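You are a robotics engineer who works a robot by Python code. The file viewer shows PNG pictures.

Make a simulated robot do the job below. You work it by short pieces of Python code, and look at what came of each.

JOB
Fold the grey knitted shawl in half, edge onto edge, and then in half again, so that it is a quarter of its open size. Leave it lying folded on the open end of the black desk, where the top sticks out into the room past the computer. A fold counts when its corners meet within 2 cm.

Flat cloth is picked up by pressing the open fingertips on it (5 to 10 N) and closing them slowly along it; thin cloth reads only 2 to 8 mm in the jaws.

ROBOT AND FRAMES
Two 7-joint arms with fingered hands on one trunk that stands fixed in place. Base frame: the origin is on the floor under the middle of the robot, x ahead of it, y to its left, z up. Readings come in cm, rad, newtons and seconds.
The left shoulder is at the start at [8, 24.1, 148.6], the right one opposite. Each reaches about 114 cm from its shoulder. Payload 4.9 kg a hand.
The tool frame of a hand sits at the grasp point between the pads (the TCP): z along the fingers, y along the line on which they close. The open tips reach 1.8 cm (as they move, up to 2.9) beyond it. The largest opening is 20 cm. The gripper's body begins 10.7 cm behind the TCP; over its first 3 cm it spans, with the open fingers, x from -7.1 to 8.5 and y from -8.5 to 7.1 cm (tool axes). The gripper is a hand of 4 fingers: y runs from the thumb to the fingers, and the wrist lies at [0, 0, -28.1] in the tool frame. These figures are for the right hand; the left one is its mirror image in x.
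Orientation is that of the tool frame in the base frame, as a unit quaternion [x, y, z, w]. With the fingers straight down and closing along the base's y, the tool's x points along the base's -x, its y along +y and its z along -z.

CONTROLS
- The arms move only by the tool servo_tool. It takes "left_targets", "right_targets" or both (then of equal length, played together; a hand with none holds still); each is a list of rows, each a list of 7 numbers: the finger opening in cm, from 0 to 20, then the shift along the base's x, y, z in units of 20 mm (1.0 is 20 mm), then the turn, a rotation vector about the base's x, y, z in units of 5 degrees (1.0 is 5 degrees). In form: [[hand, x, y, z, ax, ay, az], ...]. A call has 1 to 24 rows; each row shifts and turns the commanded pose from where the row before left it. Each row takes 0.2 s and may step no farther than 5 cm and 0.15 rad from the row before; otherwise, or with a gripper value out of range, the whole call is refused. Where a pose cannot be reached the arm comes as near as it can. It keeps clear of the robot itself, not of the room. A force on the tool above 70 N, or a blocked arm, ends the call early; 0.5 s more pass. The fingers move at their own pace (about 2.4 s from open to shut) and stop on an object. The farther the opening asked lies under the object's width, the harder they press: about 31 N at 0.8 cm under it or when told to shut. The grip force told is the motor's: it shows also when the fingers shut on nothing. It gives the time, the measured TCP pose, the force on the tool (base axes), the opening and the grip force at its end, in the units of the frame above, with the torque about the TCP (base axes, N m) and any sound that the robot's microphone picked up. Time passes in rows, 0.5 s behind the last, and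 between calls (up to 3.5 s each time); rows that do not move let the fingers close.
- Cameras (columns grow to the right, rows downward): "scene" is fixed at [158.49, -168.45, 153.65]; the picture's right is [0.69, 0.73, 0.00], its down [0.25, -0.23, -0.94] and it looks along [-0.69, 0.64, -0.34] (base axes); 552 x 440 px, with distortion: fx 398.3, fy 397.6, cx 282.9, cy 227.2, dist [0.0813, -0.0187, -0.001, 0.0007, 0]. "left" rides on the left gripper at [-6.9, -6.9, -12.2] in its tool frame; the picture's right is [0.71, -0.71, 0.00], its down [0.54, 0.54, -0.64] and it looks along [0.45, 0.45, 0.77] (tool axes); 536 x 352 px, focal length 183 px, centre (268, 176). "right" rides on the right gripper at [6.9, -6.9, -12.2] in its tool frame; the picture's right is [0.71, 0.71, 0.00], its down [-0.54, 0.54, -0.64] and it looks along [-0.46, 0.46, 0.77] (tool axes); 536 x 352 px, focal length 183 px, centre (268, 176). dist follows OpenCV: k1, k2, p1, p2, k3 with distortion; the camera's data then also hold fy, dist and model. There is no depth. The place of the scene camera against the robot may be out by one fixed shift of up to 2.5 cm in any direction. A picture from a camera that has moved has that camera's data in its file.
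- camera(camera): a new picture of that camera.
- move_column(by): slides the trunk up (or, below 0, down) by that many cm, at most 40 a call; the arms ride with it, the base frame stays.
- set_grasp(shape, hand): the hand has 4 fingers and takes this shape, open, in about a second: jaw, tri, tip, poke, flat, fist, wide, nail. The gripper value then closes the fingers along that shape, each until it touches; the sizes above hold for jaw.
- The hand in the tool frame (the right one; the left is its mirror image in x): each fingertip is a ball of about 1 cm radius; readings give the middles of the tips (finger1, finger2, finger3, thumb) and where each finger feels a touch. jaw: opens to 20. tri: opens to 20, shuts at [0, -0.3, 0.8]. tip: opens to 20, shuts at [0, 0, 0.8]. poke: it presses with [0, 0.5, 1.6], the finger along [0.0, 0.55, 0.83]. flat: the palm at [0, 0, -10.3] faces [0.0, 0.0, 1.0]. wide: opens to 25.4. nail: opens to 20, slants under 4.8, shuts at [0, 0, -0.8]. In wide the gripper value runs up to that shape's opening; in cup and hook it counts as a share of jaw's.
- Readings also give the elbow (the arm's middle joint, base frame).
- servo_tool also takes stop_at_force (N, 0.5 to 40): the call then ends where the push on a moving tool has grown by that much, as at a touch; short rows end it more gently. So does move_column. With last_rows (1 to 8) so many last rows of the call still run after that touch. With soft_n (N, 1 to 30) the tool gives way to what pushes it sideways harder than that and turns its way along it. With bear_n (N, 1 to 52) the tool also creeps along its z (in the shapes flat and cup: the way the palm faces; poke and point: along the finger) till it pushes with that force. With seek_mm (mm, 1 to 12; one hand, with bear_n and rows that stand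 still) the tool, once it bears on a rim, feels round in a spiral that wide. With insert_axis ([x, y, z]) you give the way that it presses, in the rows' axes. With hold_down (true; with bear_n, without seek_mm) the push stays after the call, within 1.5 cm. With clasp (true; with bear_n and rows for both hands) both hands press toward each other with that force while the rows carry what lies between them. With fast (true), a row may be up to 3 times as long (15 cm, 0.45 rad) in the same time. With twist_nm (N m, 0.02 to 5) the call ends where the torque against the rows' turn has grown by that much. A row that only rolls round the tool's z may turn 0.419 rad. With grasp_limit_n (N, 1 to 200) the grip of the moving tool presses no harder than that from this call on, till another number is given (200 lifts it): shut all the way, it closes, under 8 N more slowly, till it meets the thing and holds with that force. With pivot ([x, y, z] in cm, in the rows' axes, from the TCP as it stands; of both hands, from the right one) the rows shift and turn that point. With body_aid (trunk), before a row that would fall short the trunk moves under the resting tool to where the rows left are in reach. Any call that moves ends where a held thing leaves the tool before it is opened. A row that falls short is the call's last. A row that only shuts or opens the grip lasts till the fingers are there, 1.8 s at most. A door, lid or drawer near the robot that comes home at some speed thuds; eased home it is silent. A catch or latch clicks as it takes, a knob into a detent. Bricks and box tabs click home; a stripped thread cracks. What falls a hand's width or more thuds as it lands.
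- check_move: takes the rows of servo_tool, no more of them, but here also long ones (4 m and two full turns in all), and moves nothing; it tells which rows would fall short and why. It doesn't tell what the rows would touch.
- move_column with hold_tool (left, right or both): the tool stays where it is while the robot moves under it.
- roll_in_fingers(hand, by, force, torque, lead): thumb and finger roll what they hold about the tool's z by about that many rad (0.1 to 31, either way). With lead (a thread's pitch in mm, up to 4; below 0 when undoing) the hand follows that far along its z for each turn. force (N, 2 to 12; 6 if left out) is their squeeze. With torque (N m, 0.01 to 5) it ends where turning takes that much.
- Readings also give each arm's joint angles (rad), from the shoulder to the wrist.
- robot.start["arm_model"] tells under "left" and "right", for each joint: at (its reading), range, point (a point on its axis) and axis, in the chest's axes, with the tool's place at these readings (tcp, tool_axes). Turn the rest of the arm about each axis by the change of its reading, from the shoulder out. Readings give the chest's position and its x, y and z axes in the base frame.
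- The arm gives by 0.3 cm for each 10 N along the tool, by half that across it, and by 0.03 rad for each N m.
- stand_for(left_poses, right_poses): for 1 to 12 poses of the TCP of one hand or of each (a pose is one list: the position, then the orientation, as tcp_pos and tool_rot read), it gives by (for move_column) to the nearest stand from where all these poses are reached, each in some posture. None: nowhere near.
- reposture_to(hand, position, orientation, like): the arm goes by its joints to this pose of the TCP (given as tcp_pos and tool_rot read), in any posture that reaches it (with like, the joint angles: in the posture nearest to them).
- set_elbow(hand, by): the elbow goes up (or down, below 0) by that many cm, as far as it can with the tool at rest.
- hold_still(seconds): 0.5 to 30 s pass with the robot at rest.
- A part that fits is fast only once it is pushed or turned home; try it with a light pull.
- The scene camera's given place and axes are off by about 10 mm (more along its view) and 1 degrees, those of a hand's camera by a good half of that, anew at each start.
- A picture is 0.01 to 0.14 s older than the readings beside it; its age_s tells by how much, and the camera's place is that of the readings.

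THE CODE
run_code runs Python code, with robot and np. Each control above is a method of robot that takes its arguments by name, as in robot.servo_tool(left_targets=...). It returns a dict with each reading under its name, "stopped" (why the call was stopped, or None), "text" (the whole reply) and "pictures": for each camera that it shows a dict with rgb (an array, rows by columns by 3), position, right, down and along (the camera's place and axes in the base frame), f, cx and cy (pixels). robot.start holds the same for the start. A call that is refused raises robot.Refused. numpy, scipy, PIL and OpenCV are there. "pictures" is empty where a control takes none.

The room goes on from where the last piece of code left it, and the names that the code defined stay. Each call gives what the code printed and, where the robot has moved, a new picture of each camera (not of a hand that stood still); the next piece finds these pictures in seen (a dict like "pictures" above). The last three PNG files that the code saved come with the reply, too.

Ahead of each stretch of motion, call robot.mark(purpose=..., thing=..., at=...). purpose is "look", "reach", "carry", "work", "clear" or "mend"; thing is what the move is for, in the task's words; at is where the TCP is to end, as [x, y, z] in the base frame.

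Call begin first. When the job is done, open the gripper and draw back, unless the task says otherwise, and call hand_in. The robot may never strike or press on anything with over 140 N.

Request:
begin()

```text
The code runs in /workdir/runs/start0.
t: 0.0
left_tcp_pos: [49.29, 7.07, 120.45]
left_tool_rot: [0.0, 1.0, 0.001, 0.001]
left_ft_force: [-0.2, 0.5, 0.7]
left_wrist_torque: [-0.01, -0.04, 0.04]
left_gripper_width: 20.02
left_finger_force: 0.1
left_shape: jaw
left_fingertips: [[-10.98, -0.03, 0.73], [-0.02, 10.96, 0.76], [11.01, -0.06, 0.83], [0.01, -10.97, 0.77]]
left_joint angles: [1.744, -1.159, -1.819, 2.269, -1.388, -2.012, 0.794]
left_elbow: [19.11, -15.72, 131.91]
right_tcp_pos: [65.91, -45.68, 109.74]
right_tool_rot: [-0.001, 1.0, 0.0, -0.001]
right_ft_force: [-0.8, -0.2, -0.4]
right_wrist_torque: [0.03, 0.01, 0.02]
right_gripper_width: 20.0
right_finger_force: 0.1
right_shape: jaw
right_fingertips: [[10.96, -0.08, 0.81], [0.03, 10.94, 0.83], [-10.89, 0.01, 0.82], [-0.07, -11.03, 0.87]]
right_joint angles: [1.087, 0.911, -1.124, 1.728, 0.908, -2.018, -1.243]
right_elbow: [28.16, -54.45, 122.56]
trunk travel left (down, up): [-50.4, 33.6]
chest position: [0.54, -0.47, 148.53]
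chest axes: [[1.0, 0.0, -0.0036], [0.0, 1.0, 0.0029], [0.0036, -0.0029, 1.0]]
at 0 s; pictures: scene, right, left
```

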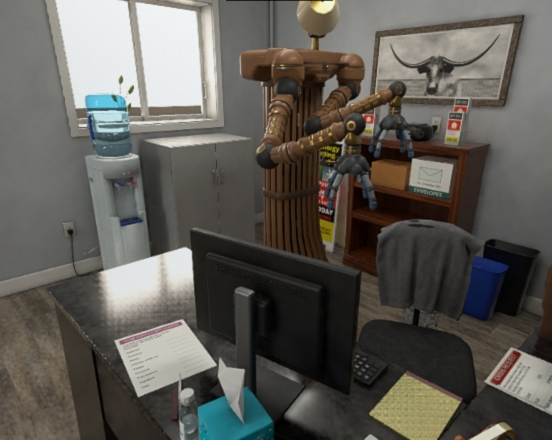

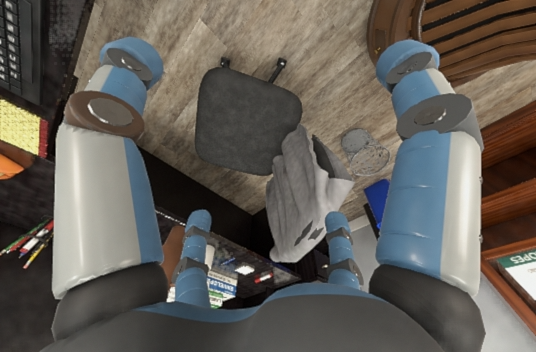

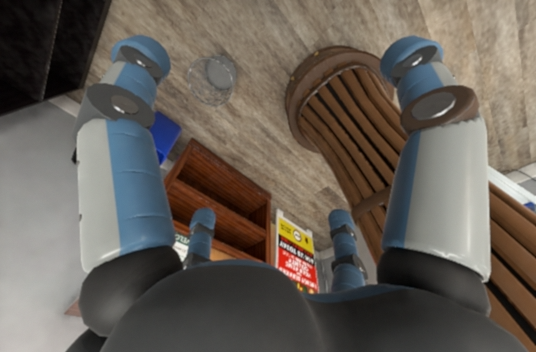

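```python
from PIL import Image
import cv2, os, json
print(robot.start.keys())
P=robot.start['pictures']
for k,p in P.items():
    print(k,{a:b for a,b in p.items() if a!='rgb'})
    im=Image.fromarray(p['rgb']); im.resize((im.width*3,im.height*3),Image.LANCZOS).save(f's0_{k}.png')
print(robot.start['arm_model'])
print(os.getcwd(), os.listdir('.'))
```

```text
dict_keys(['stopped', 'text', 't', 'left_tcp_pos', 'left_tool_rot', 'left_ft_force', 'left_wrist_torque', 'left_gripper_width', 'left_finger_force', 'left_shape', 'left_fingertips', 'left_joint angles', 'left_elbow', 'right_tcp_pos', 'right_tool_rot', 'right_ft_force', 'right_wrist_torque', 'right_gripper_width', 'right_finger_force', 'right_shape', 'right_fingertips', 'right_joint angles', 'right_elbow', 'trunk travel left (down, up)', 'chest position', 'chest axes', 'pictures', 'arm_model'])
scene {'position': array([ 158.49, -168.45,  153.65]), 'right': array([0.685 , 0.7285, 0.    ]), 'down': array([ 0.2468, -0.232 , -0.9409]), 'along': array([-0.6854,  0.6445, -0.3387]), 'f': 398.3, 'cx': 282.9, 'cy': 227.2, 'fy': 397.6, 'dist': array([ 0.0813, -0.0187, -0.001 ,  0.0007,  0.    ]), 'model': 'radial', 'age_s': 0.057}
right {'position': array([ 59.05, -52.79, 121.94]), 'right': array([-0.7072,  0.707 ,  0.0029]), 'down': array([0.5432, 0.5406, 0.6424]), 'along': array([ 0.4527,  0.4558, -0.7663]), 'f': 182.9, 'cx': 268.0, 'cy': 176.0, 'age_s': 0.04}
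left {'position': array([ 56.15,   0.23, 132.53]), 'right': array([-0.7078, -0.7064, -0.0026]), 'down': array([-0.5419,  0.5405,  0.6436]), 'along': array([-0.4533,  0.457 , -0.7654]), 'f': 182.9, 'cx': 268.0, 'cy': 176.0, 'age_s': 0.049}
{'left': {'at': [1.74323, -1.15925, -1.81828, 2.26875, -1.38684, -2.01254, 0.79447], 'range': [[-1.8675, 1.8675], [-1.15192, 2.16421], [-2.56563, 2.56563], [0.03491, 2.56563], [-2.86234, 2.86234], [-2.00713, 2.00713], [-3.00197, 3.00197]], 'point': [[7.42, 24.56, 11.0], [7.46, 24.53, -0.03], [9.59, 12.4, -5.35], [18.58, -15.61, -16.83], [30.15, -9.9, -11.81], [48.17, 7.92, 0.25], [48.22, 7.89, -6.75]], 'axis': [[-0.0036, 0.0029, 1.0], [0.9852, 0.1716, 0.0031], [-0.1587, 0.9041, 0.3968], [-0.178, -0.4215, 0.8892], [-0.6421, -0.635, -0.4295], [0.7006, -0.7136, 0.0078], [-0.007, 0.004, 1.0]], 'slides': [False, False, False, False, False, False, False], 'tcp': [48.37, 7.81, -27.82], 'tool_axes': [[-1.0, 0.0001, -0.007], [0.0001, 1.0, -0.004], [0.007, -0.004, -1.0]]}, 'right': {'at': [1.08786, 0.91071, -1.12382, 1.72788, 0.90827, -2.0169, -1.24285], 'range': [[-1.8675, 1.8675], [-1.15192, 2.16421], [-2.56563, 2.56563], [0.03491, 2.56563], [-2.86234, 2.86234], [-2.00713, 2.00713], [-3.00197, 3.00197]], 'point': [[7.42, -23.63, 11.14], [7.46, -23.66, 0.11], [12.41, -33.07, -8.07], [27.78, -54.26, -25.73], [41.13, -53.14, -22.25], [65.03, -44.93, -10.03], [65.07, -44.97, -17.03]], 'axis': [[0.0036, -0.0029, -1.0], [-0.8856, -0.4644, -0.0019], [0.3691, -0.7014, -0.6097], [-0.1285, -0.6883, 0.7139], [0.8514, 0.2926, 0.4354], [0.3219, -0.9468, 0.0068], [0.0062, -0.0051, -1.0]], 'slides': [False, False, False, False, False, False, False], 'tcp': [65.2, -45.07, -38.1], 'tool_axes': [[-1.0, 0.0002, -0.0062], [0.0002, 1.0, -0.0051], [0.0062, -0.0051,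 -1.0]]}}
/workdir/runs/start0 ['now.json', '.link', '.new', '.mark', 's0_right.png', '.shown', 's0_scene.png', 'printed.txt', 'pics', 's0_left.png']
at 0 s; pictures: s0_scene.png, s0_right.png, s0_left.png
```

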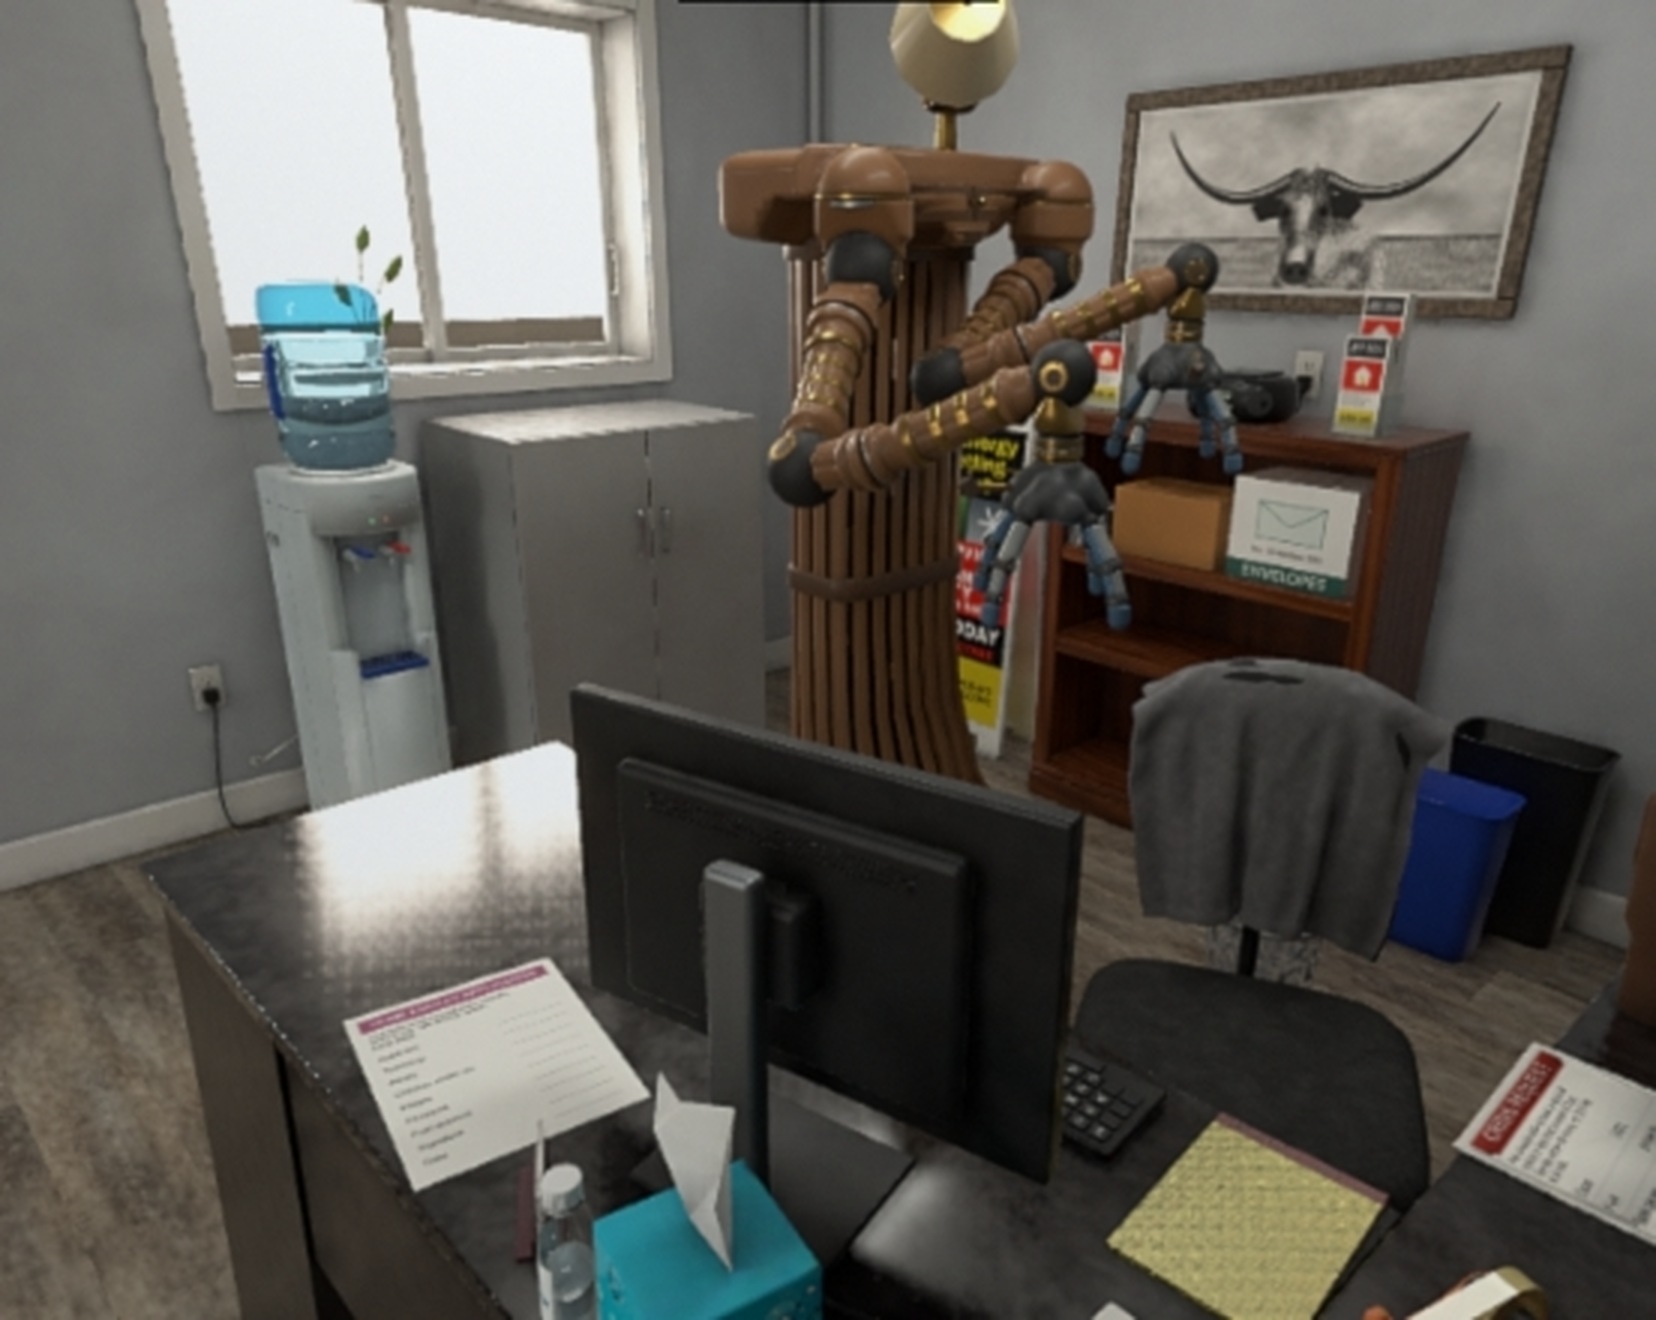

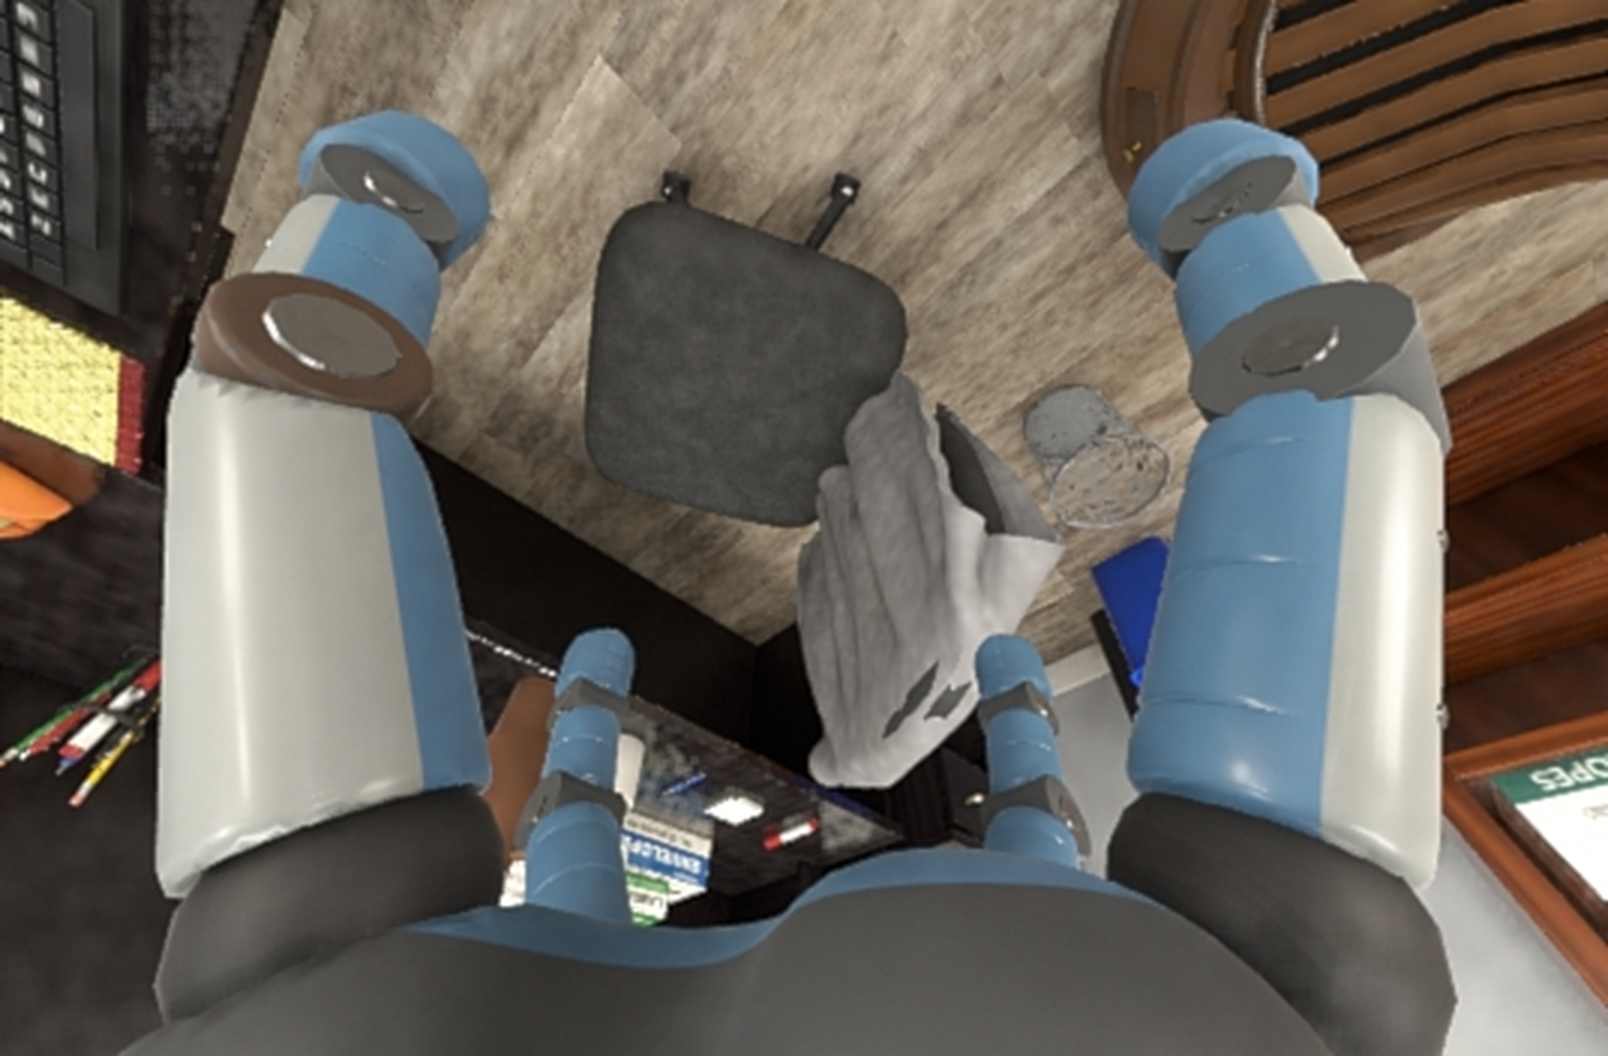

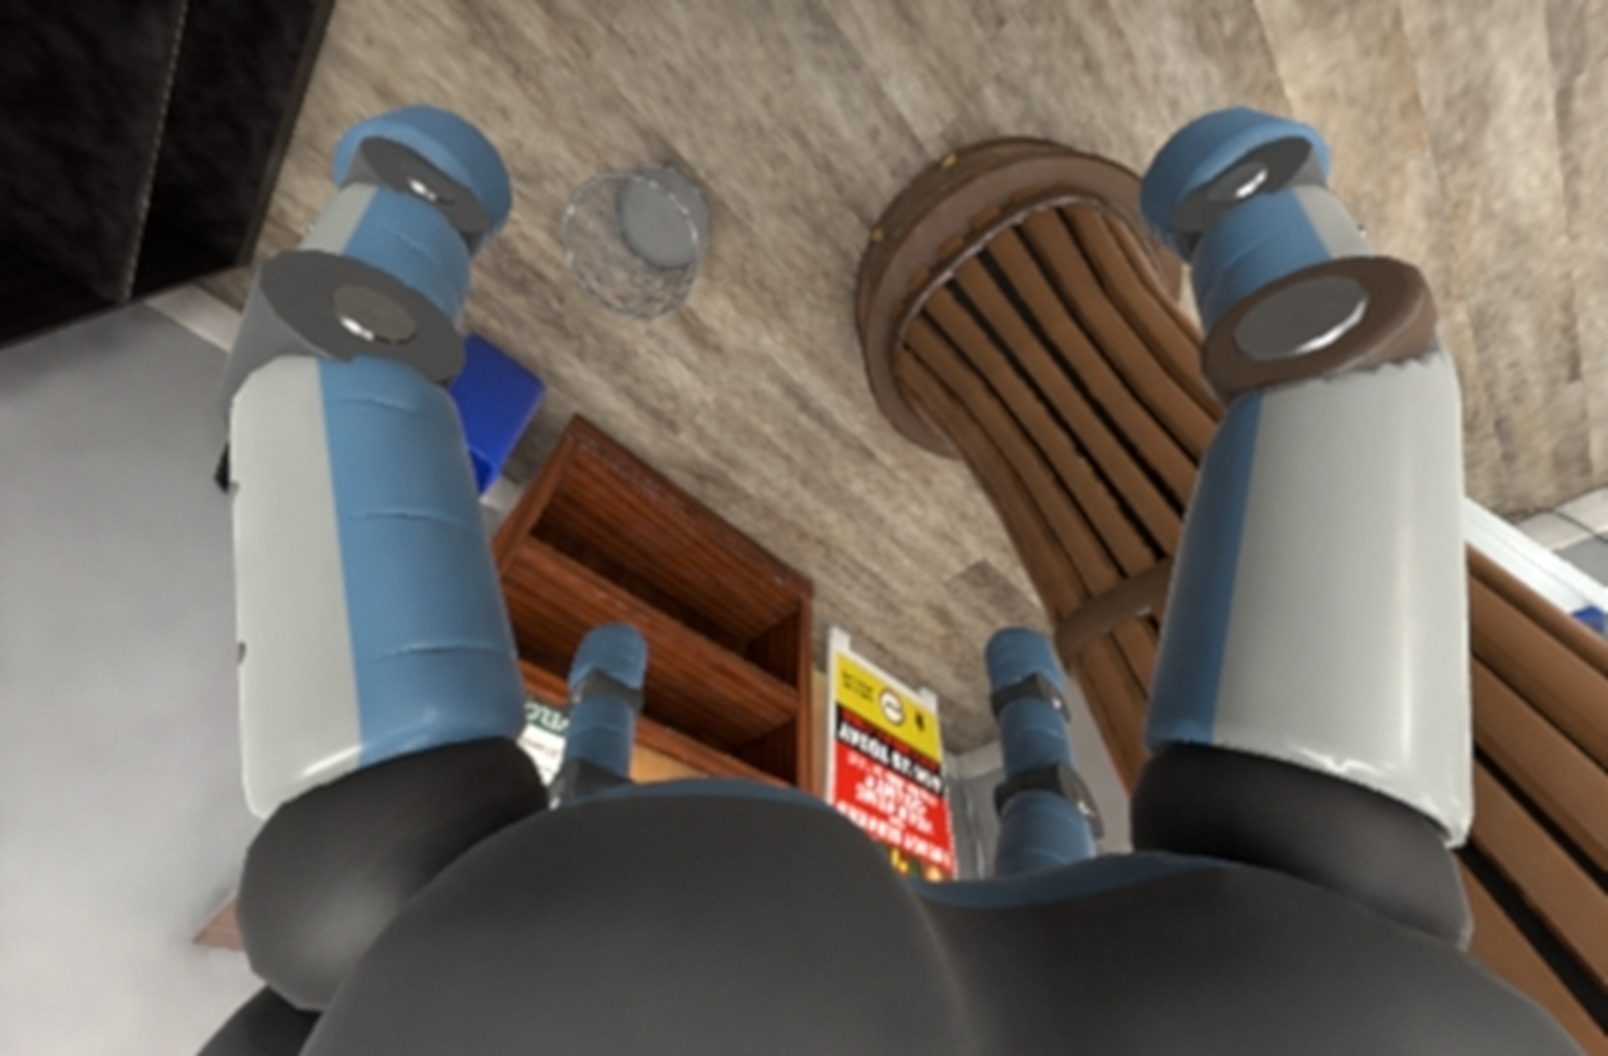

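```python
from scipy.spatial.transform import Rotation as Rot
def ray(p,u,v):
    if 'dist' in p:
        K=np.array([[p['f'],0,p['cx']],[0,p.get('fy',p['f']),p['cy']],[0,0,1.]])
        x,y=cv2.undistortPoints(np.array([[[u,v]]],float),K,np.array(p['dist'],float))[0,0]
    else:
        x=(u-p['cx'])/p['f']; y=(v-p['cy'])/p['f']
    d=np.array(p['along'])+x*np.array(p['right'])+y*np.array(p['down'])
    return np.array(p['position'],float), d/np.linalg.norm(d)
def onz(p,u,v,z):
    o,d=ray(p,u,v); return o+d*(z-o[2])/d[2]
def proj(p,X):
    X=np.atleast_2d(np.array(X,float))-np.array(p['position'])
    c=np.stack([X@p['right'],X@p['down'],X@p['along']],1)
    if 'dist' in p:
        K=np.array([[p['f'],0,p['cx']],[0,p.get('fy',p['f']),p['cy']],[0,0,1.]])
        return cv2.projectPoints(c,np.zeros(3),np.zeros(3),K,np.array(p['dist'],float))[0][:,0]
    return np.stack([p['cx']+p['f']*c[:,0]/c[:,2],p['cy']+p['f']*c[:,1]/c[:,2]],1)
def tri(*obs):
    A=np.zeros((3,3));b=np.zeros(3);rs=[]
    for p,u,v in obs:
        o,d=ray(p,u,v);M=np.eye(3)-np.outer(d,d);A+=M;b+=M@o;rs.append((o,d))
    X=np.linalg.solve(A,b)
    return X,[float(np.linalg.norm(np.cross(X-o,d))) for o,d in rs]
def crop(p,box,s,name,gamma=1.0,grid=10,pts=None):
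    from PIL import ImageDraw
    rgb=p['rgb'].astype(float)/255
    rgb=(rgb**gamma*255).astype(np.uint8)
    im=Image.fromarray(rgb).crop(box); im=im.resize((im.width*s,im.height*s),Image.BICUBIC)
    d=ImageDraw.Draw(im)
    if grid:
        for u in range((box[0]//grid+1)*grid,box[2],grid):
            x=(u-box[0]+.5)*s; d.line([(x,0),(x,8)],fill='red'); d.text((x+1,9),str(u),fill='red')
        for v in range((box[1]//grid+1)*grid,box[3],grid):
            y=(v-box[1]+.5)*s; d.line([(0,y),(8,y)],fill='red'); d.text((9,y-5),str(v),fill='red')
    if pts is not None:
        for u,v in pts:
            x=(u-box[0]+.5)*s;y=(v-box[1]+.5)*s; d.ellipse([x-3,y-3,x+3,y+3],outline='lime')
    im.save(name)
np.set_printoptions(precision=2,suppress=True,linewidth=150)
S0,R0,L0=P['scene'],P['right'],P['left']
crop(S0,(360,200,500,340),8,'a.png',0.7)
crop(R0,(250,110,370,275),8,'b.png',0.8)
for z in (72,75,78):
    print(z,[onz(S0,u,v,z) for u,v in [(49,291),(186,247),(115,340),(184,319),(216,366),(139,396),(369,414),(407,371),(463,399)]])
# yellow pad corners
print(tri((S0,463,399),(R0,46,158)))
print(tri((S0,407,371),(R0,47,119)))
print(tri((S0,483,242),(R0,354,181)))
for h in ('left','right'):
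    R=Rot.from_quat(robot.start[h+'_tool_rot']).as_matrix()
    T=np.array(robot.start[h+'_fingertips'])@R.T+robot.start[h+'_tcp_pos']
    print(h,proj(S0,T))
```

```text
72 [array([ -16.  , -136.44,   72.  ]), array([-19.28, -71.74,  72.  ]), array([  36.2 , -130.69,   72.  ]), array([  41.  , -107.78,   72.  ]), array([  70.67, -113.94,   72.  ]), array([  66.21, -136.01,   72.  ]), array([113.44, -95.34,  72.  ]), array([111.49, -73.29,  72.  ]), array([127.35, -72.07,  72.  ])]
75 [array([  -9.59, -137.61,   75.  ]), array([-12.74, -75.29,  75.  ]), array([  40.7 , -132.08,   75.  ]), array([  45.31, -110.01,   75.  ]), array([  73.89, -115.94,   75.  ]), array([  69.6, -137.2,   75. ]), array([115.09, -98.03,  75.  ]), array([113.22, -76.79,  75.  ]), array([128.5 , -75.62,  75.  ])]
78 [array([  -3.18, -138.79,   78.  ]), array([ -6.21, -78.84,  78.  ]), array([  45.19, -133.47,   78.  ]), array([  49.63, -112.24,   78.  ]), array([  77.12, -117.95,   78.  ]), array([  72.99, -138.39,   78.  ]), array([ 116.75, -100.71,   78.  ]), array([114.94, -80.28,  78.  ]), array([129.64, -79.16,  78.  ])]
(array([128.77, -77.64,  76.2 ]), [0.4878369500917727, 0.4878369500917542])
(array([113.57, -79.15,  76.24]), [0.8285460569286345, 0.8285460569286595])
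(array([80.88, 20.72, 70.13]), [16.245409939488262, 16.245409939488276])
left [[410.02 157.92]
 [401.93 152.69]
 [371.07 153.  ]
 [376.9  158.17]]
right [[327.45 198.36]
 [365.31 198.63]
 [372.1  209.79]
 [330.72 209.69]]
at 0 s; pictures: a.png, b.png
```

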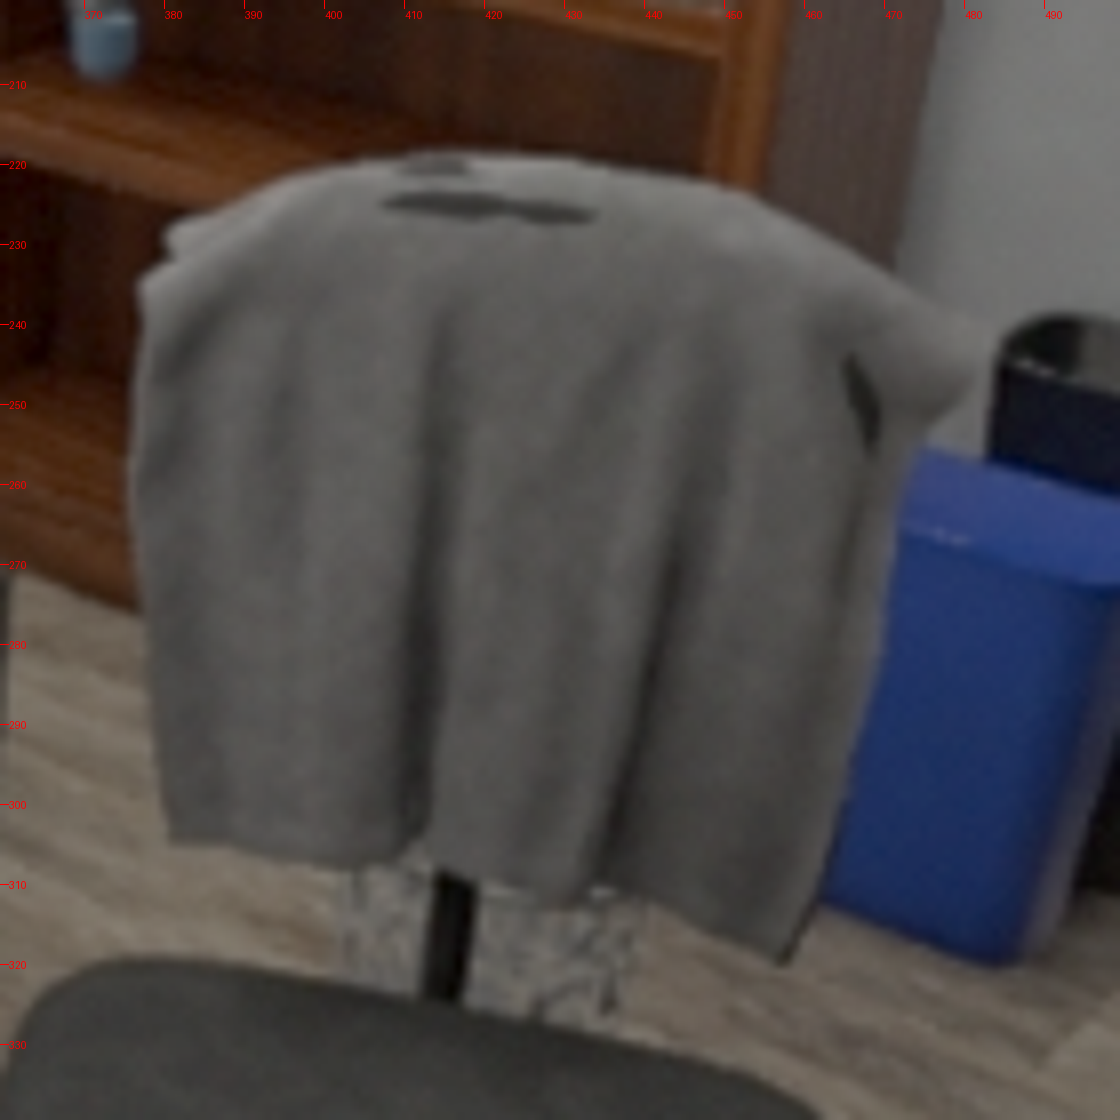

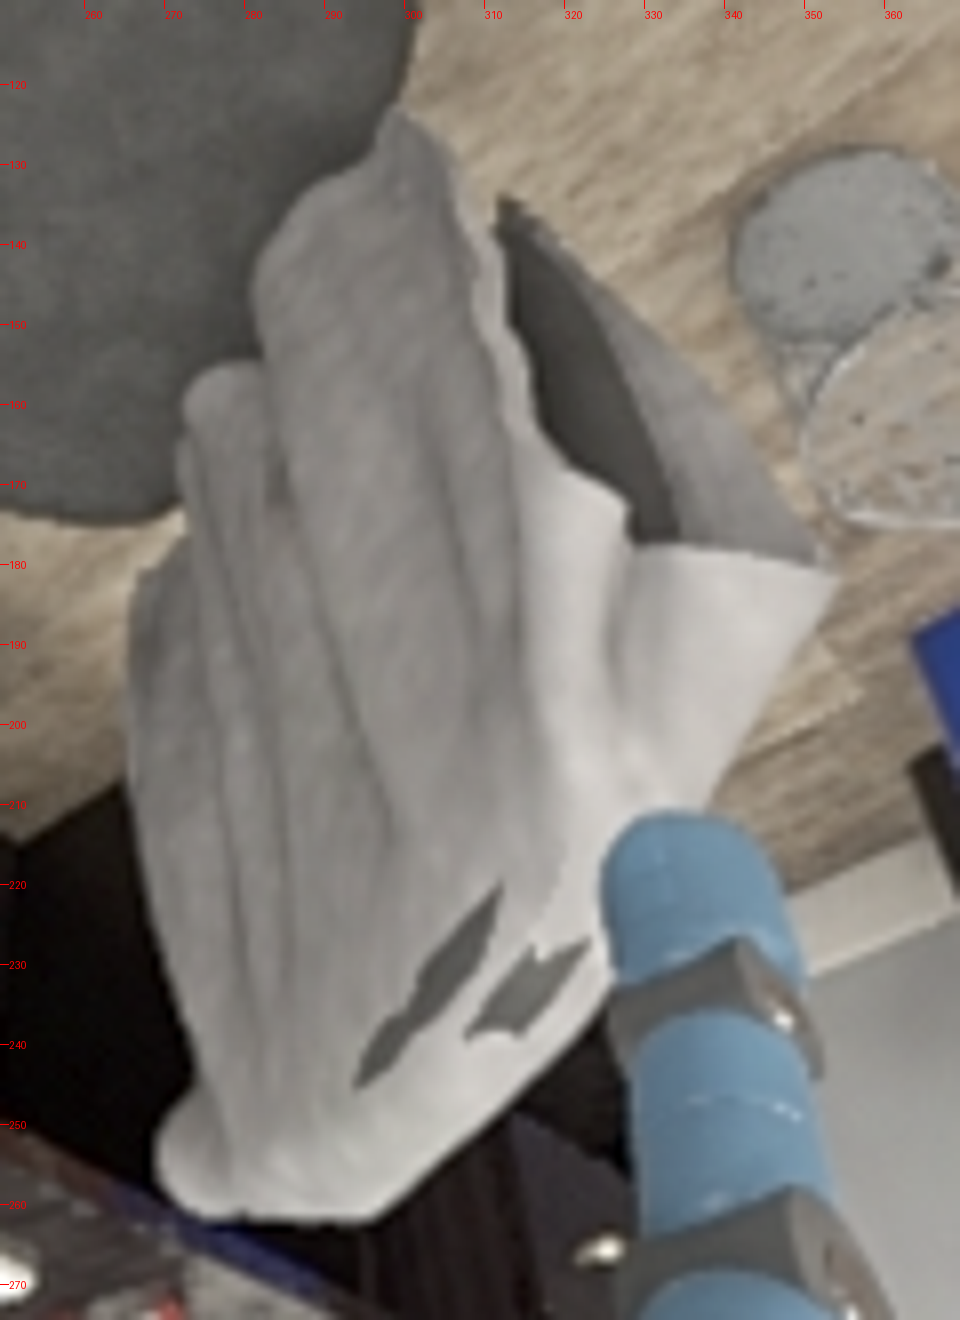

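```python
for n,a,b in [('patchL',(407.5,224.8),(312,220)),('patchR',(434,226.3),(294,245.5)),('patch2L',(409,220.5),(323,227)),('patch2R',(418,220.5),(308,239)),('FL',(381,304.5),(299,122)),('FR',(457.5,320),(266,181)),('ear1',(377,235),(327.5,172.5)),('ear2',(380,229),(354,181)),('earR',(484,243),(296,262)),('earR2',(478,251),(272,259)),('f1',(405,308),(282,143)),('f2',(430,313),(273,158))]:
    print(n,tri((S0,*a),(R0,*b)))
print('back corner',[onz(R0,312,134.5,z) for z in (40,45,50,55,60,65)])
print('seat',[onz(R0,u,v,48) for u,v in [(210,68),(300,100),(270,175),(197,150)]])
print('seat S',[onz(S0,u,v,48) for u,v in [(372,320),(462,338),(476,385)]])
crop(S0,(30,220,260,440),5,'a.png',0.7,20)
crop(S0,(180,200,552,440),4,'b.png',0.6,20)
```

```text
patchL (array([ 77.16, -19.73,  96.1 ]), [0.727481680905536, 0.7274816809055379])
patchR (array([ 86.6 , -15.16,  96.84]), [0.5765022026296022, 0.576502202629604])
patch2L (array([ 76.19, -17.02,  97.16]), [0.7024361650683467, 0.7024361650683582])
patch2R (array([ 80.56, -17.46,  98.45]), [0.5620700944057755, 0.5620700944057511])
FL (array([ 70.98, -24.25,  56.94]), [0.28369764931566993, 0.28369764931566227])
FR (array([100.49, -12.37,  57.43]), [0.5452716265408599, 0.5452716265408498])
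ear1 (array([ 67.41, -26.09,  91.07]), [0.1002654312993436, 0.10026543129933371])
ear2 (array([ 64.6 , -19.94,  91.47]), [0.07960438097769781, 0.07960438097770259])
earR (array([100.49,   3.64,  89.33]), [0.5482925222395508, 0.5482925222395418])
earR2 (array([102.79,  -7.25,  90.25]), [1.3011883007473228, 1.3011883007473153])
f1 (array([ 81.31, -22.41,  58.64]), [0.9068780793919385, 0.9068780793919499])
f2 (array([ 90.02, -18.43,  57.81]), [1.944755084529996, 1.944755084529985])
back corner [array([73.37, -7.55, 40.  ]), array([ 72.5 , -10.31,  45.  ]), array([ 71.63, -13.07,  50.  ]), array([ 70.75, -15.83,  55.  ]), array([ 69.88, -18.59,  60.  ]), array([ 69.  , -21.35,  65.  ])]
seat [array([ 82.02, -58.44,  48.  ]), array([ 66.44, -27.38,  48.  ]), array([101.51,  -8.55,  48.  ]), array([115.02, -43.79,  48.  ])]
seat S [array([ 68.1 , -25.65,  48.  ]), array([102.42,  -8.53,  48.  ]), array([118.34, -33.34,  48.  ])]
at 0 s; pictures: a.png, b.png
```

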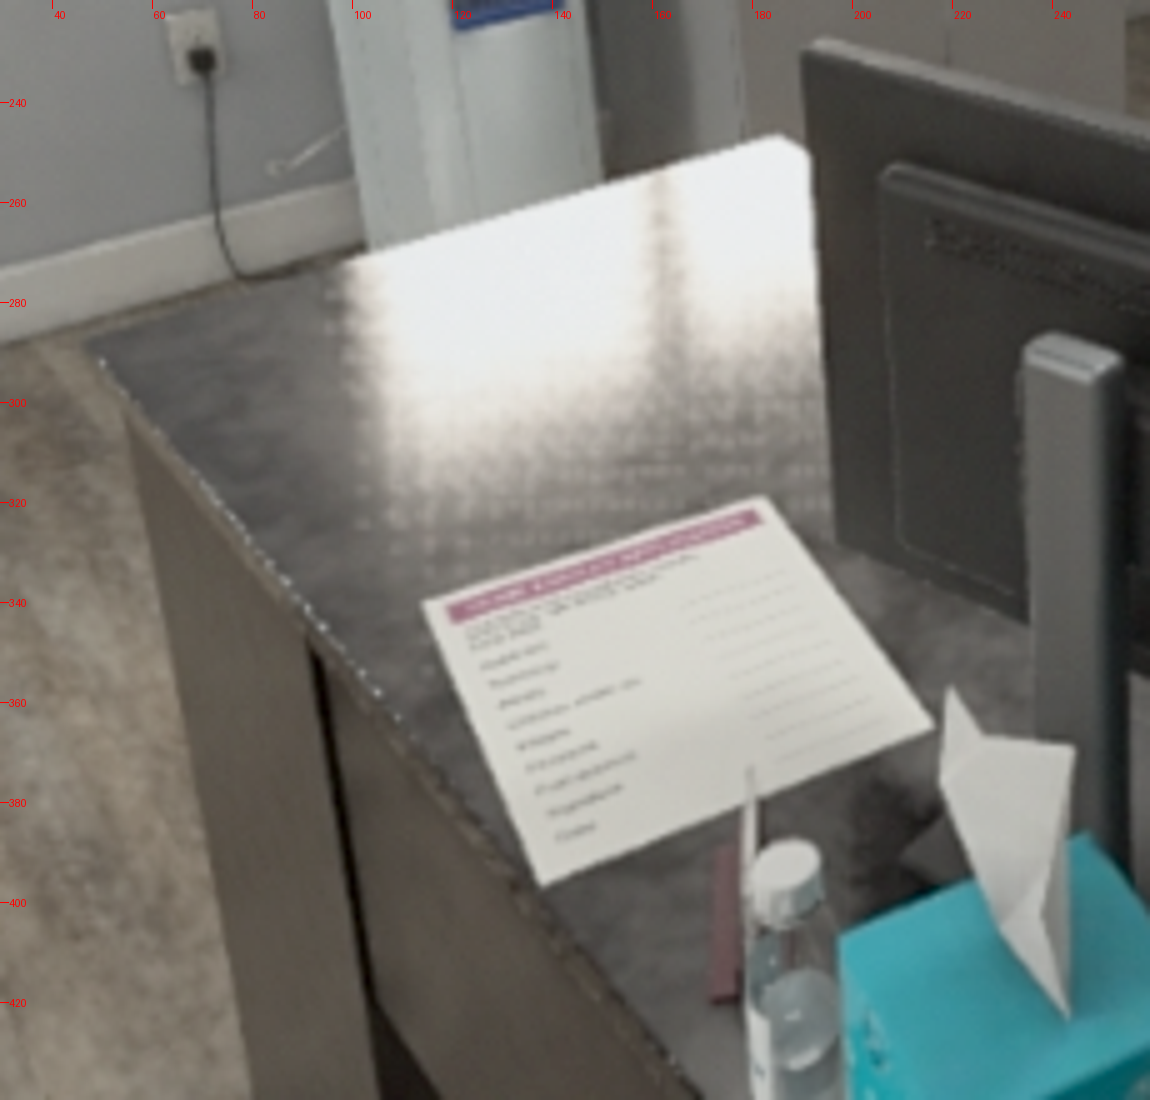

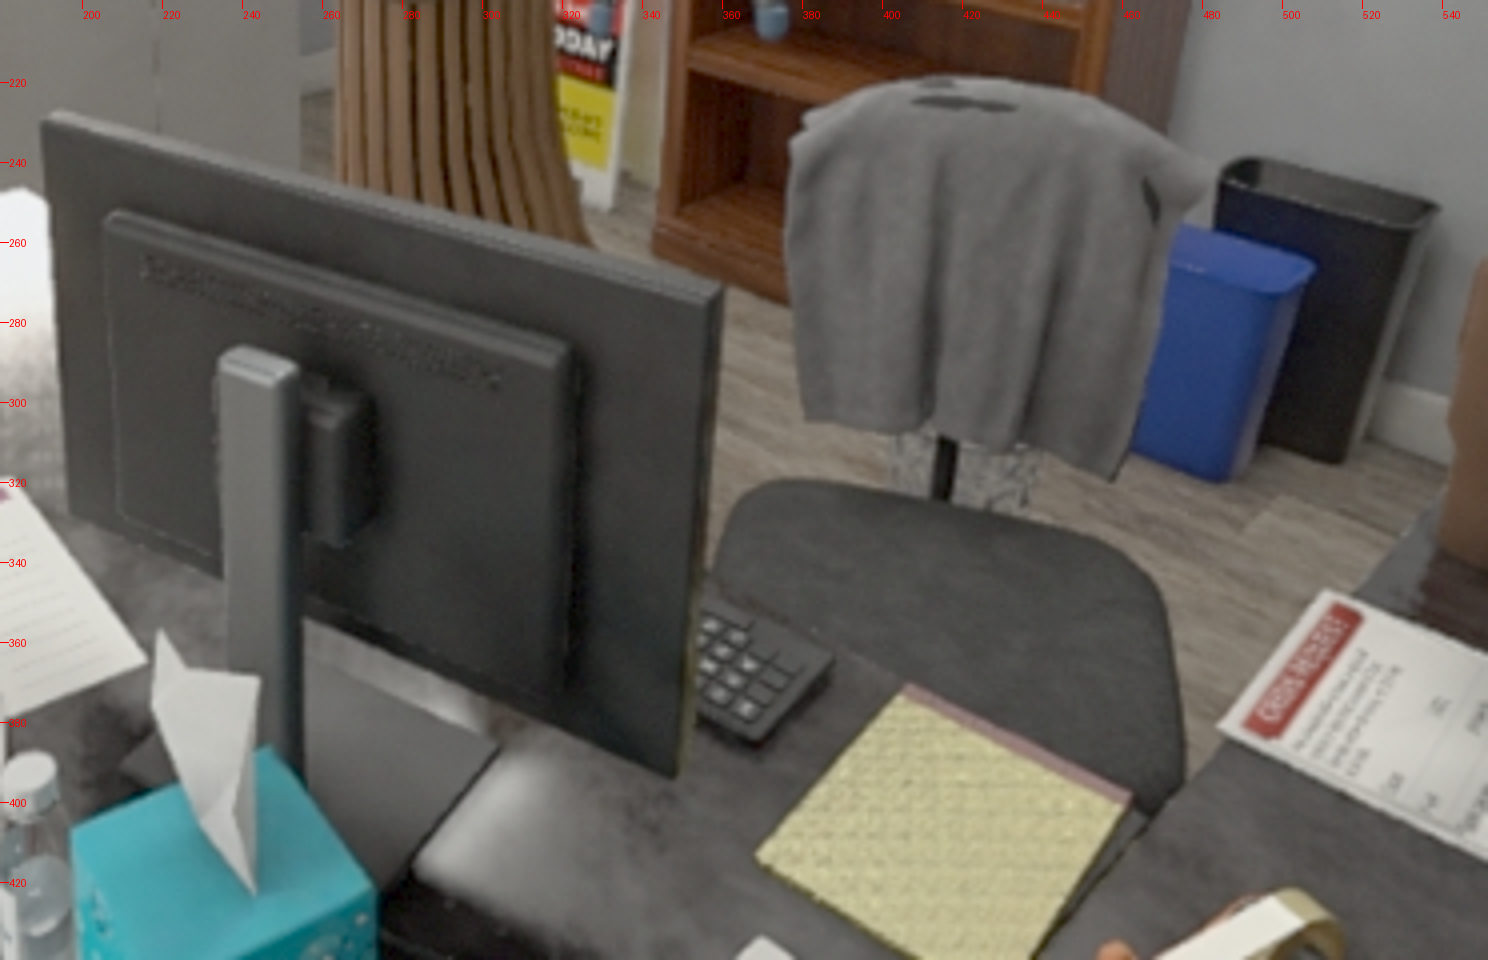

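```python
import time
print(os.cpu_count())
AM=robot.start['arm_model']
CH0=np.array(robot.start['chest position']); CA=np.array(robot.start['chest axes']).T
def fk(h,q,chz=None):
    m=AM[h]; R=np.eye(3); t=np.zeros(3); pts=[];axs=[]
    for i in range(7):
        p=np.array(m['point'][i]); a=np.array(m['axis'][i]); a=a/np.linalg.norm(a)
        pts.append(R@p+t); axs.append(R@a)
        Ri=Rot.from_rotvec(a*(q[i]-m['at'][i])).as_matrix()
        t=t+R@(p-Ri@p); R=R@Ri
    c=CH0.copy()
    if chz is not None: c[2]=chz
    return CA@(R@np.array(m['tcp'])+t)+c, CA@R@np.array(m['tool_axes']).T, np.array(pts)@CA.T+c
print(fk('left',robot.start['left_joint angles']))
print(fk('left',np.zeros(7)))
print(fk('right',np.zeros(7)))
def frame(z,y):
    z=np.array(z,float);z/=np.linalg.norm(z);y=np.array(y,float);y=y-z*(y@z);y/=np.linalg.norm(y)
    return np.stack([np.cross(y,z),y,z],1)
def pose(p,R): return [float(a) for a in p]+[float(a) for a in Rot.from_matrix(R).as_quat()]
for x in (10,20,30,40):
  for y in (-66,-72,-78,-82):
    out=[]
    for el in (15,30,45):
        d=np.array([x-15,y-10,0.]);d/=np.linalg.norm(d); z=d*np.cos(np.radians(el))+np.array([0,0,-np.sin(np.radians(el))])
        r=robot.stand_for(left_poses=[pose([x,y,78],frame(z,[1,0,0]))])
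        out.append(r.get('by'))
    print(x,y,out)
print(r)
```

```text
2
(array([ 48.82,   7.49, 120.58]), array([[-1., -0.,  0.],
       [-0.,  1.,  0.],
       [-0.,  0., -1.]]), array([[  8.  ,  24.06, 159.57],
       [  8.  ,  24.06, 148.54],
       [ 10.12,  11.95, 143.18],
       [ 19.09, -16.02, 131.58],
       [ 30.67, -10.32, 136.59],
       [ 48.71,   7.48, 148.65],
       [ 48.74,   7.48, 141.65]]))
(array([ 8.  , 24.06, 34.47]), array([[-0.,  1., -0.],
       [ 1.,  0.,  0.],
       [ 0., -0., -1.]]), array([[  8.  ,  24.06, 159.57],
       [  8.  ,  24.06, 148.54],
       [  8.  ,  24.06, 135.13],
       [ 12.14,  24.06, 103.82],
       [  8.  ,  24.06,  90.61],
       [  8.  ,  24.06,  62.55],
       [  8.  ,  24.06,  55.54]]))
(array([  8.02, -24.13,  34.47]), array([[-0.,  1., -0.],
       [ 1.,  0.,  0.],
       [ 0., -0., -1.]]), array([[  8.  , -24.13, 159.57],
       [  8.  , -24.13, 148.54],
       [  8.  , -24.13, 135.13],
       [ 12.15, -24.13, 103.83],
       [  8.01, -24.13,  90.62],
       [  8.02, -24.13,  62.55],
       [  8.01, -24.13,  55.55]]))
10 -66 [-40.0, -30.0, -30.0]
10 -72 [-40.0, -30.0, -30.0]
10 -78 [-40.0, None, None]
10 -82 [None, None, None]
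20 -66 [-30.0, -20.0, -50.0]
20 -72 [-30.0, -20.0, -50.0]
20 -78 [None, None, None]
20 -82 [None, None, None]
30 -66 [-20.0, -20.0, None]
30 -72 [None, None, None]
30 -78 [None, -50.0, None]
30 -82 [None, None, None]
40 -66 [-20.0, -20.0, None]
40 -72 [-30.0, -50.0, -50.0]
40 -78 [-50.0, None, None]
40 -82 [None, None, None]
{'stopped': None, 'text': 'by: None', 'by': None, 'pictures': {}}
at 0 s; pictures: scene
```

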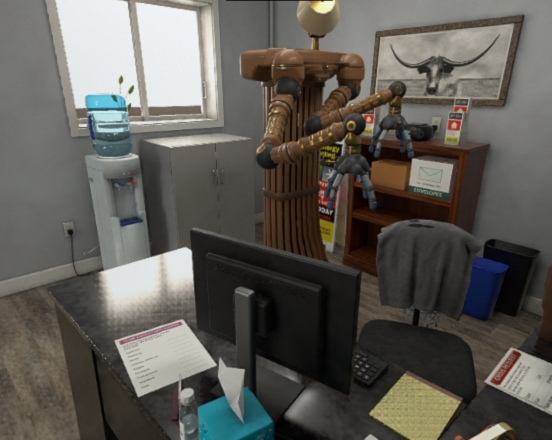

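```python
crop(R0,(0,0,130,200),6,'a.png',0.5,10)
for uv in [(94,0),(83,38),(74,76)]:
    print(uv,onz(R0,*uv,75.5))
for uv in [(47,288),(186,246.5),(191,250),(388,360),(405,369),(466,403),(105,358),(165,433)]:
    print(uv,onz(S0,*uv,75.5))
for uv in [(190,229),(196,327),(359,271),(349,393)]:
    o,d=ray(S0,*uv); print(uv,[o+d*(y-o[1])/d[1] for y in (-105,-110,-115)])
print('stand',onz(S0,304,386,76.5),onz(S0,210,391,76.5))
print('kbd',onz(S0,387,364,77),onz(S0,368,385,77),onz(R0,42,103,77),onz(R0,42,0,77))
```

```text
(94, 0) [ 79.23 -77.46  75.5 ]
(83, 38) [ 87.13 -77.5   75.5 ]
(74, 76) [ 96.59 -77.23  75.5 ]
(47, 288) [ -11.77 -137.65   75.5 ]
(186, 246.5) [-12.24 -75.54  75.5 ]
(191, 250) [ -6.52 -76.1   75.5 ]
(388, 360) [107.22 -77.22  75.5 ]
(405, 369) [112.68 -77.03  75.5 ]
(466, 403) [129.79 -77.    75.5 ]
(105, 358) [  48.27 -137.91   75.5 ]
(165, 433) [  85.7 -138.1   75.5]
(190, 229) [array([  45.63, -105.  ,  107.75]), array([  54.52, -110.  ,  111.37]), array([  63.42, -115.  ,  114.99])]
(196, 327) [array([  44.26, -105.  ,   68.87]), array([  53.26, -110.  ,   75.55]), array([  62.26, -115.  ,   82.23])]
(359, 271) [array([ 114.28, -105.  ,  116.64]), array([ 117.76, -110.  ,  119.55]), array([ 121.24, -115.  ,  122.47])]
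(349, 393) [array([ 113.67, -105.  ,   84.75]), array([ 117.2 , -110.  ,   90.18]), array([ 120.73, -115.  ,   95.61])]
stand [  98.52 -104.26   76.5 ] [  82.65 -123.65   76.5 ]
kbd [108.98 -80.71  77.  ] [110.27 -91.78  77.  ] [107.64 -80.53  77.  ] [ 85.08 -83.16  77.  ]
at 0 s; pictures: a.png
```

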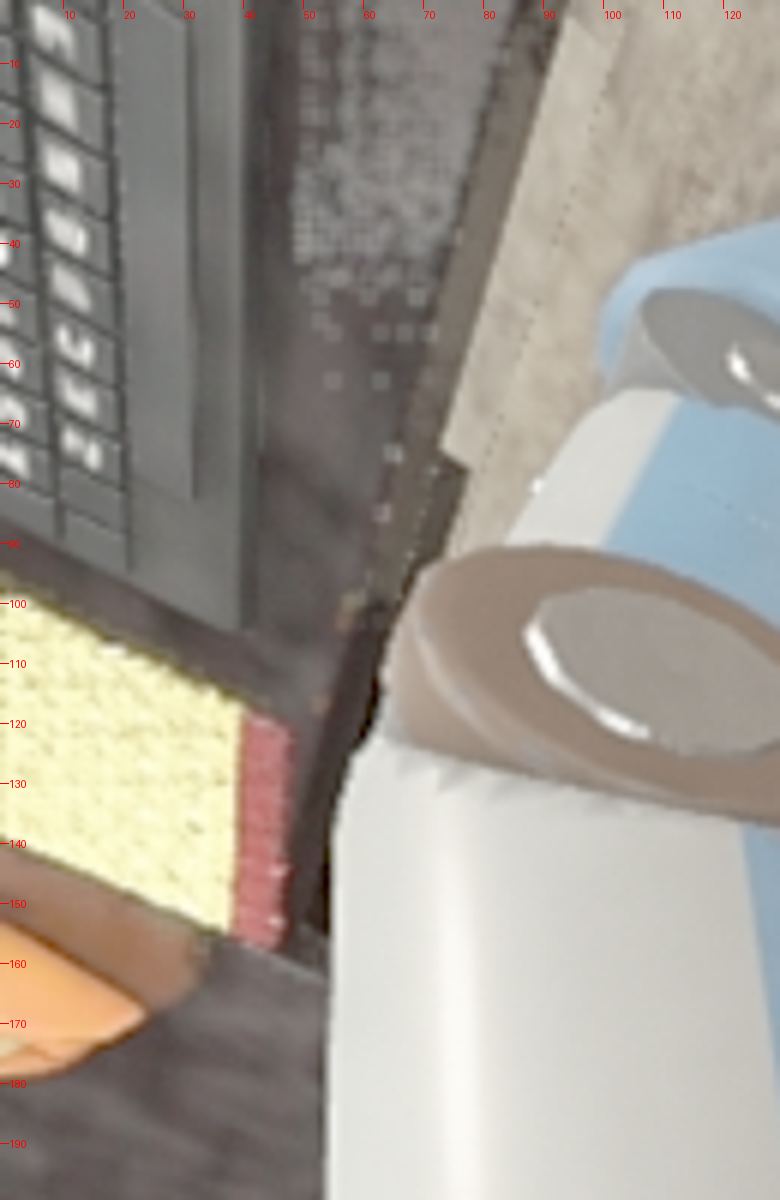

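```python
from scipy.optimize import minimize, least_squares
RNG={h:np.array(AM[h]['range']) for h in AM}
def maxreach(x,z,chz,q1max=1.86,seed=0):
    best=None
    for q0 in ([1.7,-1.1,-1.5,0.5,0,0,0],[1.7,-1.1,0,0.4,0,0,0],[1.7,-1.1,-2.4,0.4,0,0,0],[1.7,-1.1,2.4,0.4,0,0,0]):
        b=RNG['left'].copy(); b[:,0]+=0.02;b[:,1]-=0.02; b[0,1]=q1max
        r=minimize(lambda q:fk('left',q,chz)[0][1],q0,bounds=b,constraints=[{'type':'eq','fun':lambda q:fk('left',q,chz)[0][[0,2]]-[x,z]}],method='SLSQP')
        if r.success and (best is None or r.fun<best.fun): best=r
    return best
for chz in (98.5,108.5,118.5):
    for x,z in [(20,78),(30,78),(40,78),(20,121),(30,121),(40,121),(40,100)]:
        r=maxreach(x,z,chz)
        p,R,pts=fk('left',r.x,chz)
        s=robot.stand_for(left_poses=[pose(p-R[:,2]*1.0,R)])['by']
        print(chz,p,'q',r.x,'z',R[:,2],'elb',pts[3],s)
```

```text
98.5 [ 20.   -86.36  78.  ] q [ 1.82 -1.13  2.55  0.51 -0.8  -0.14  2.79] z [ 0.11 -0.99 -0.04] elb [ 16.11 -17.16  82.62] None
98.5 [ 30.   -84.81  78.  ] q [ 1.63 -1.13 -2.55  0.51  0.8  -0.14 -0.  ] z [ 0.2  -0.98 -0.04] elb [ 12.75 -17.68  82.62] None
98.5 [ 40.  -82.3  78. ] q [ 1.72 -1.13 -2.55  0.51  0.8  -0.14  0.17] z [ 0.29 -0.96 -0.04] elb [ 16.6  -17.06  82.62] None
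98.5 [ 20.  -71.8 121. ] q [ 1.38 -1.13 -2.55  1.24  1.26 -0.31 -0.  ] z [ 0.1  -0.77  0.63] elb [  2.17 -17.54  82.62] None
98.5 [ 30.   -70.01 121.  ] q [ 1.48 -1.13 -2.55  1.24  1.26 -0.31 -0.  ] z [ 0.18 -0.76  0.63] elb [  6.57 -17.92  82.62] None
98.5 [ 40.  -67.1 121. ] q [ 1.59 -1.13 -2.55  1.24  1.26 -0.31 -0.  ] z [ 0.26 -0.73  0.63] elb [ 11.1  -17.83  82.62] -40.0
98.5 [ 40.   -79.07 100.  ] q [ 1.64 -1.13 -2.55  0.86  1.11 -0.22 -0.  ] z [ 0.28 -0.91  0.31] elb [ 13.34 -17.6   82.62] None
108.5 [ 20.  -85.2  78. ] q [ 1.78 -1.13  2.55  0.36 -0.49 -0.11  0.  ] z [ 0.11 -0.98 -0.19] elb [ 14.44 -17.45  92.62] None
108.5 [ 30.   -83.63  78.  ] q [ 1.67 -1.13 -2.55  0.36  0.49 -0.11  0.  ] z [ 0.2  -0.96 -0.19] elb [ 14.56 -17.43  92.62] None
108.5 [ 40.   -81.09  78.  ] q [ 1.77 -1.13 -2.55  0.36  0.49 -0.11 -0.  ] z [ 0.29 -0.94 -0.19] elb [ 18.42 -16.63  92.62] None
108.5 [ 20.   -78.51 121.  ] q [ 1.41 -1.13 -2.55  1.05  1.2  -0.27 -0.  ] z [ 0.1  -0.87  0.48] elb [  3.72 -17.73  92.62] -50.0
108.5 [ 30.   -76.84 121.  ] q [ 1.51 -1.13 -2.55  1.05  1.2  -0.27 -0.01] z [ 0.19 -0.86  0.48] elb [  7.83 -17.95  92.62] None
108.5 [ 40.   -74.13 121.  ] q [ 1.61 -1.13 -2.55  1.05  1.2  -0.27 -0.  ] z [ 0.27 -0.84  0.48] elb [ 12.04 -17.75  92.62] -40.0
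108.5 [ 40.   -81.56 100.  ] q [ 1.68 -1.13 -2.55  0.7   1.01 -0.19 -0.01] z [ 0.29 -0.95  0.15] elb [ 14.71 -17.41  92.62] -50.0
118.5 [ 20.   -82.32  78.  ] q [ 1.63 -1.13 -2.55  0.19 -0.   -0.1  -0.  ] z [ 0.1  -0.93 -0.35] elb [ 12.71 -17.68 102.62] None
118.5 [ 30.   -80.71  78.  ] q [ 1.72 -1.13 -2.55  0.19 -0.   -0.1   0.  ] z [ 0.19 -0.92 -0.35] elb [ 16.63 -17.05 102.62] None
118.5 [ 40.  -78.1  78. ] q [ 1.82 -1.13 -2.55  0.19 -0.   -0.1  -0.  ] z [ 0.28 -0.89 -0.35] elb [ 20.55 -16.03 102.62] -50.0
118.5 [ 20.   -82.92 121.  ] q [ 1.45 -1.13 -2.55  0.88  1.12 -0.23 -0.02] z [ 0.11 -0.94  0.32] elb [  5.24 -17.85 102.62] -40.0
118.5 [ 30.   -81.32 121.  ] q [ 1.54 -1.13 -2.55  0.88  1.12 -0.23 -0.02] z [ 0.19 -0.93  0.32] elb [  9.2  -17.93 102.62] -50.0
118.5 [ 40.   -78.73 121.  ] q [ 1.64 -1.13 -2.55  0.88  1.12 -0.23 -0.01] z [ 0.28 -0.9   0.32] elb [ 13.21 -17.62 102.62] -40.0
118.5 [ 40.   -82.34 100.  ] q [ 1.71 -1.13 -2.55  0.55  0.84 -0.15 -0.  ] z [ 0.29 -0.96 -0.  ] elb [ 16.26 -17.12 102.62] None
at 0 s; pictures: scene
```

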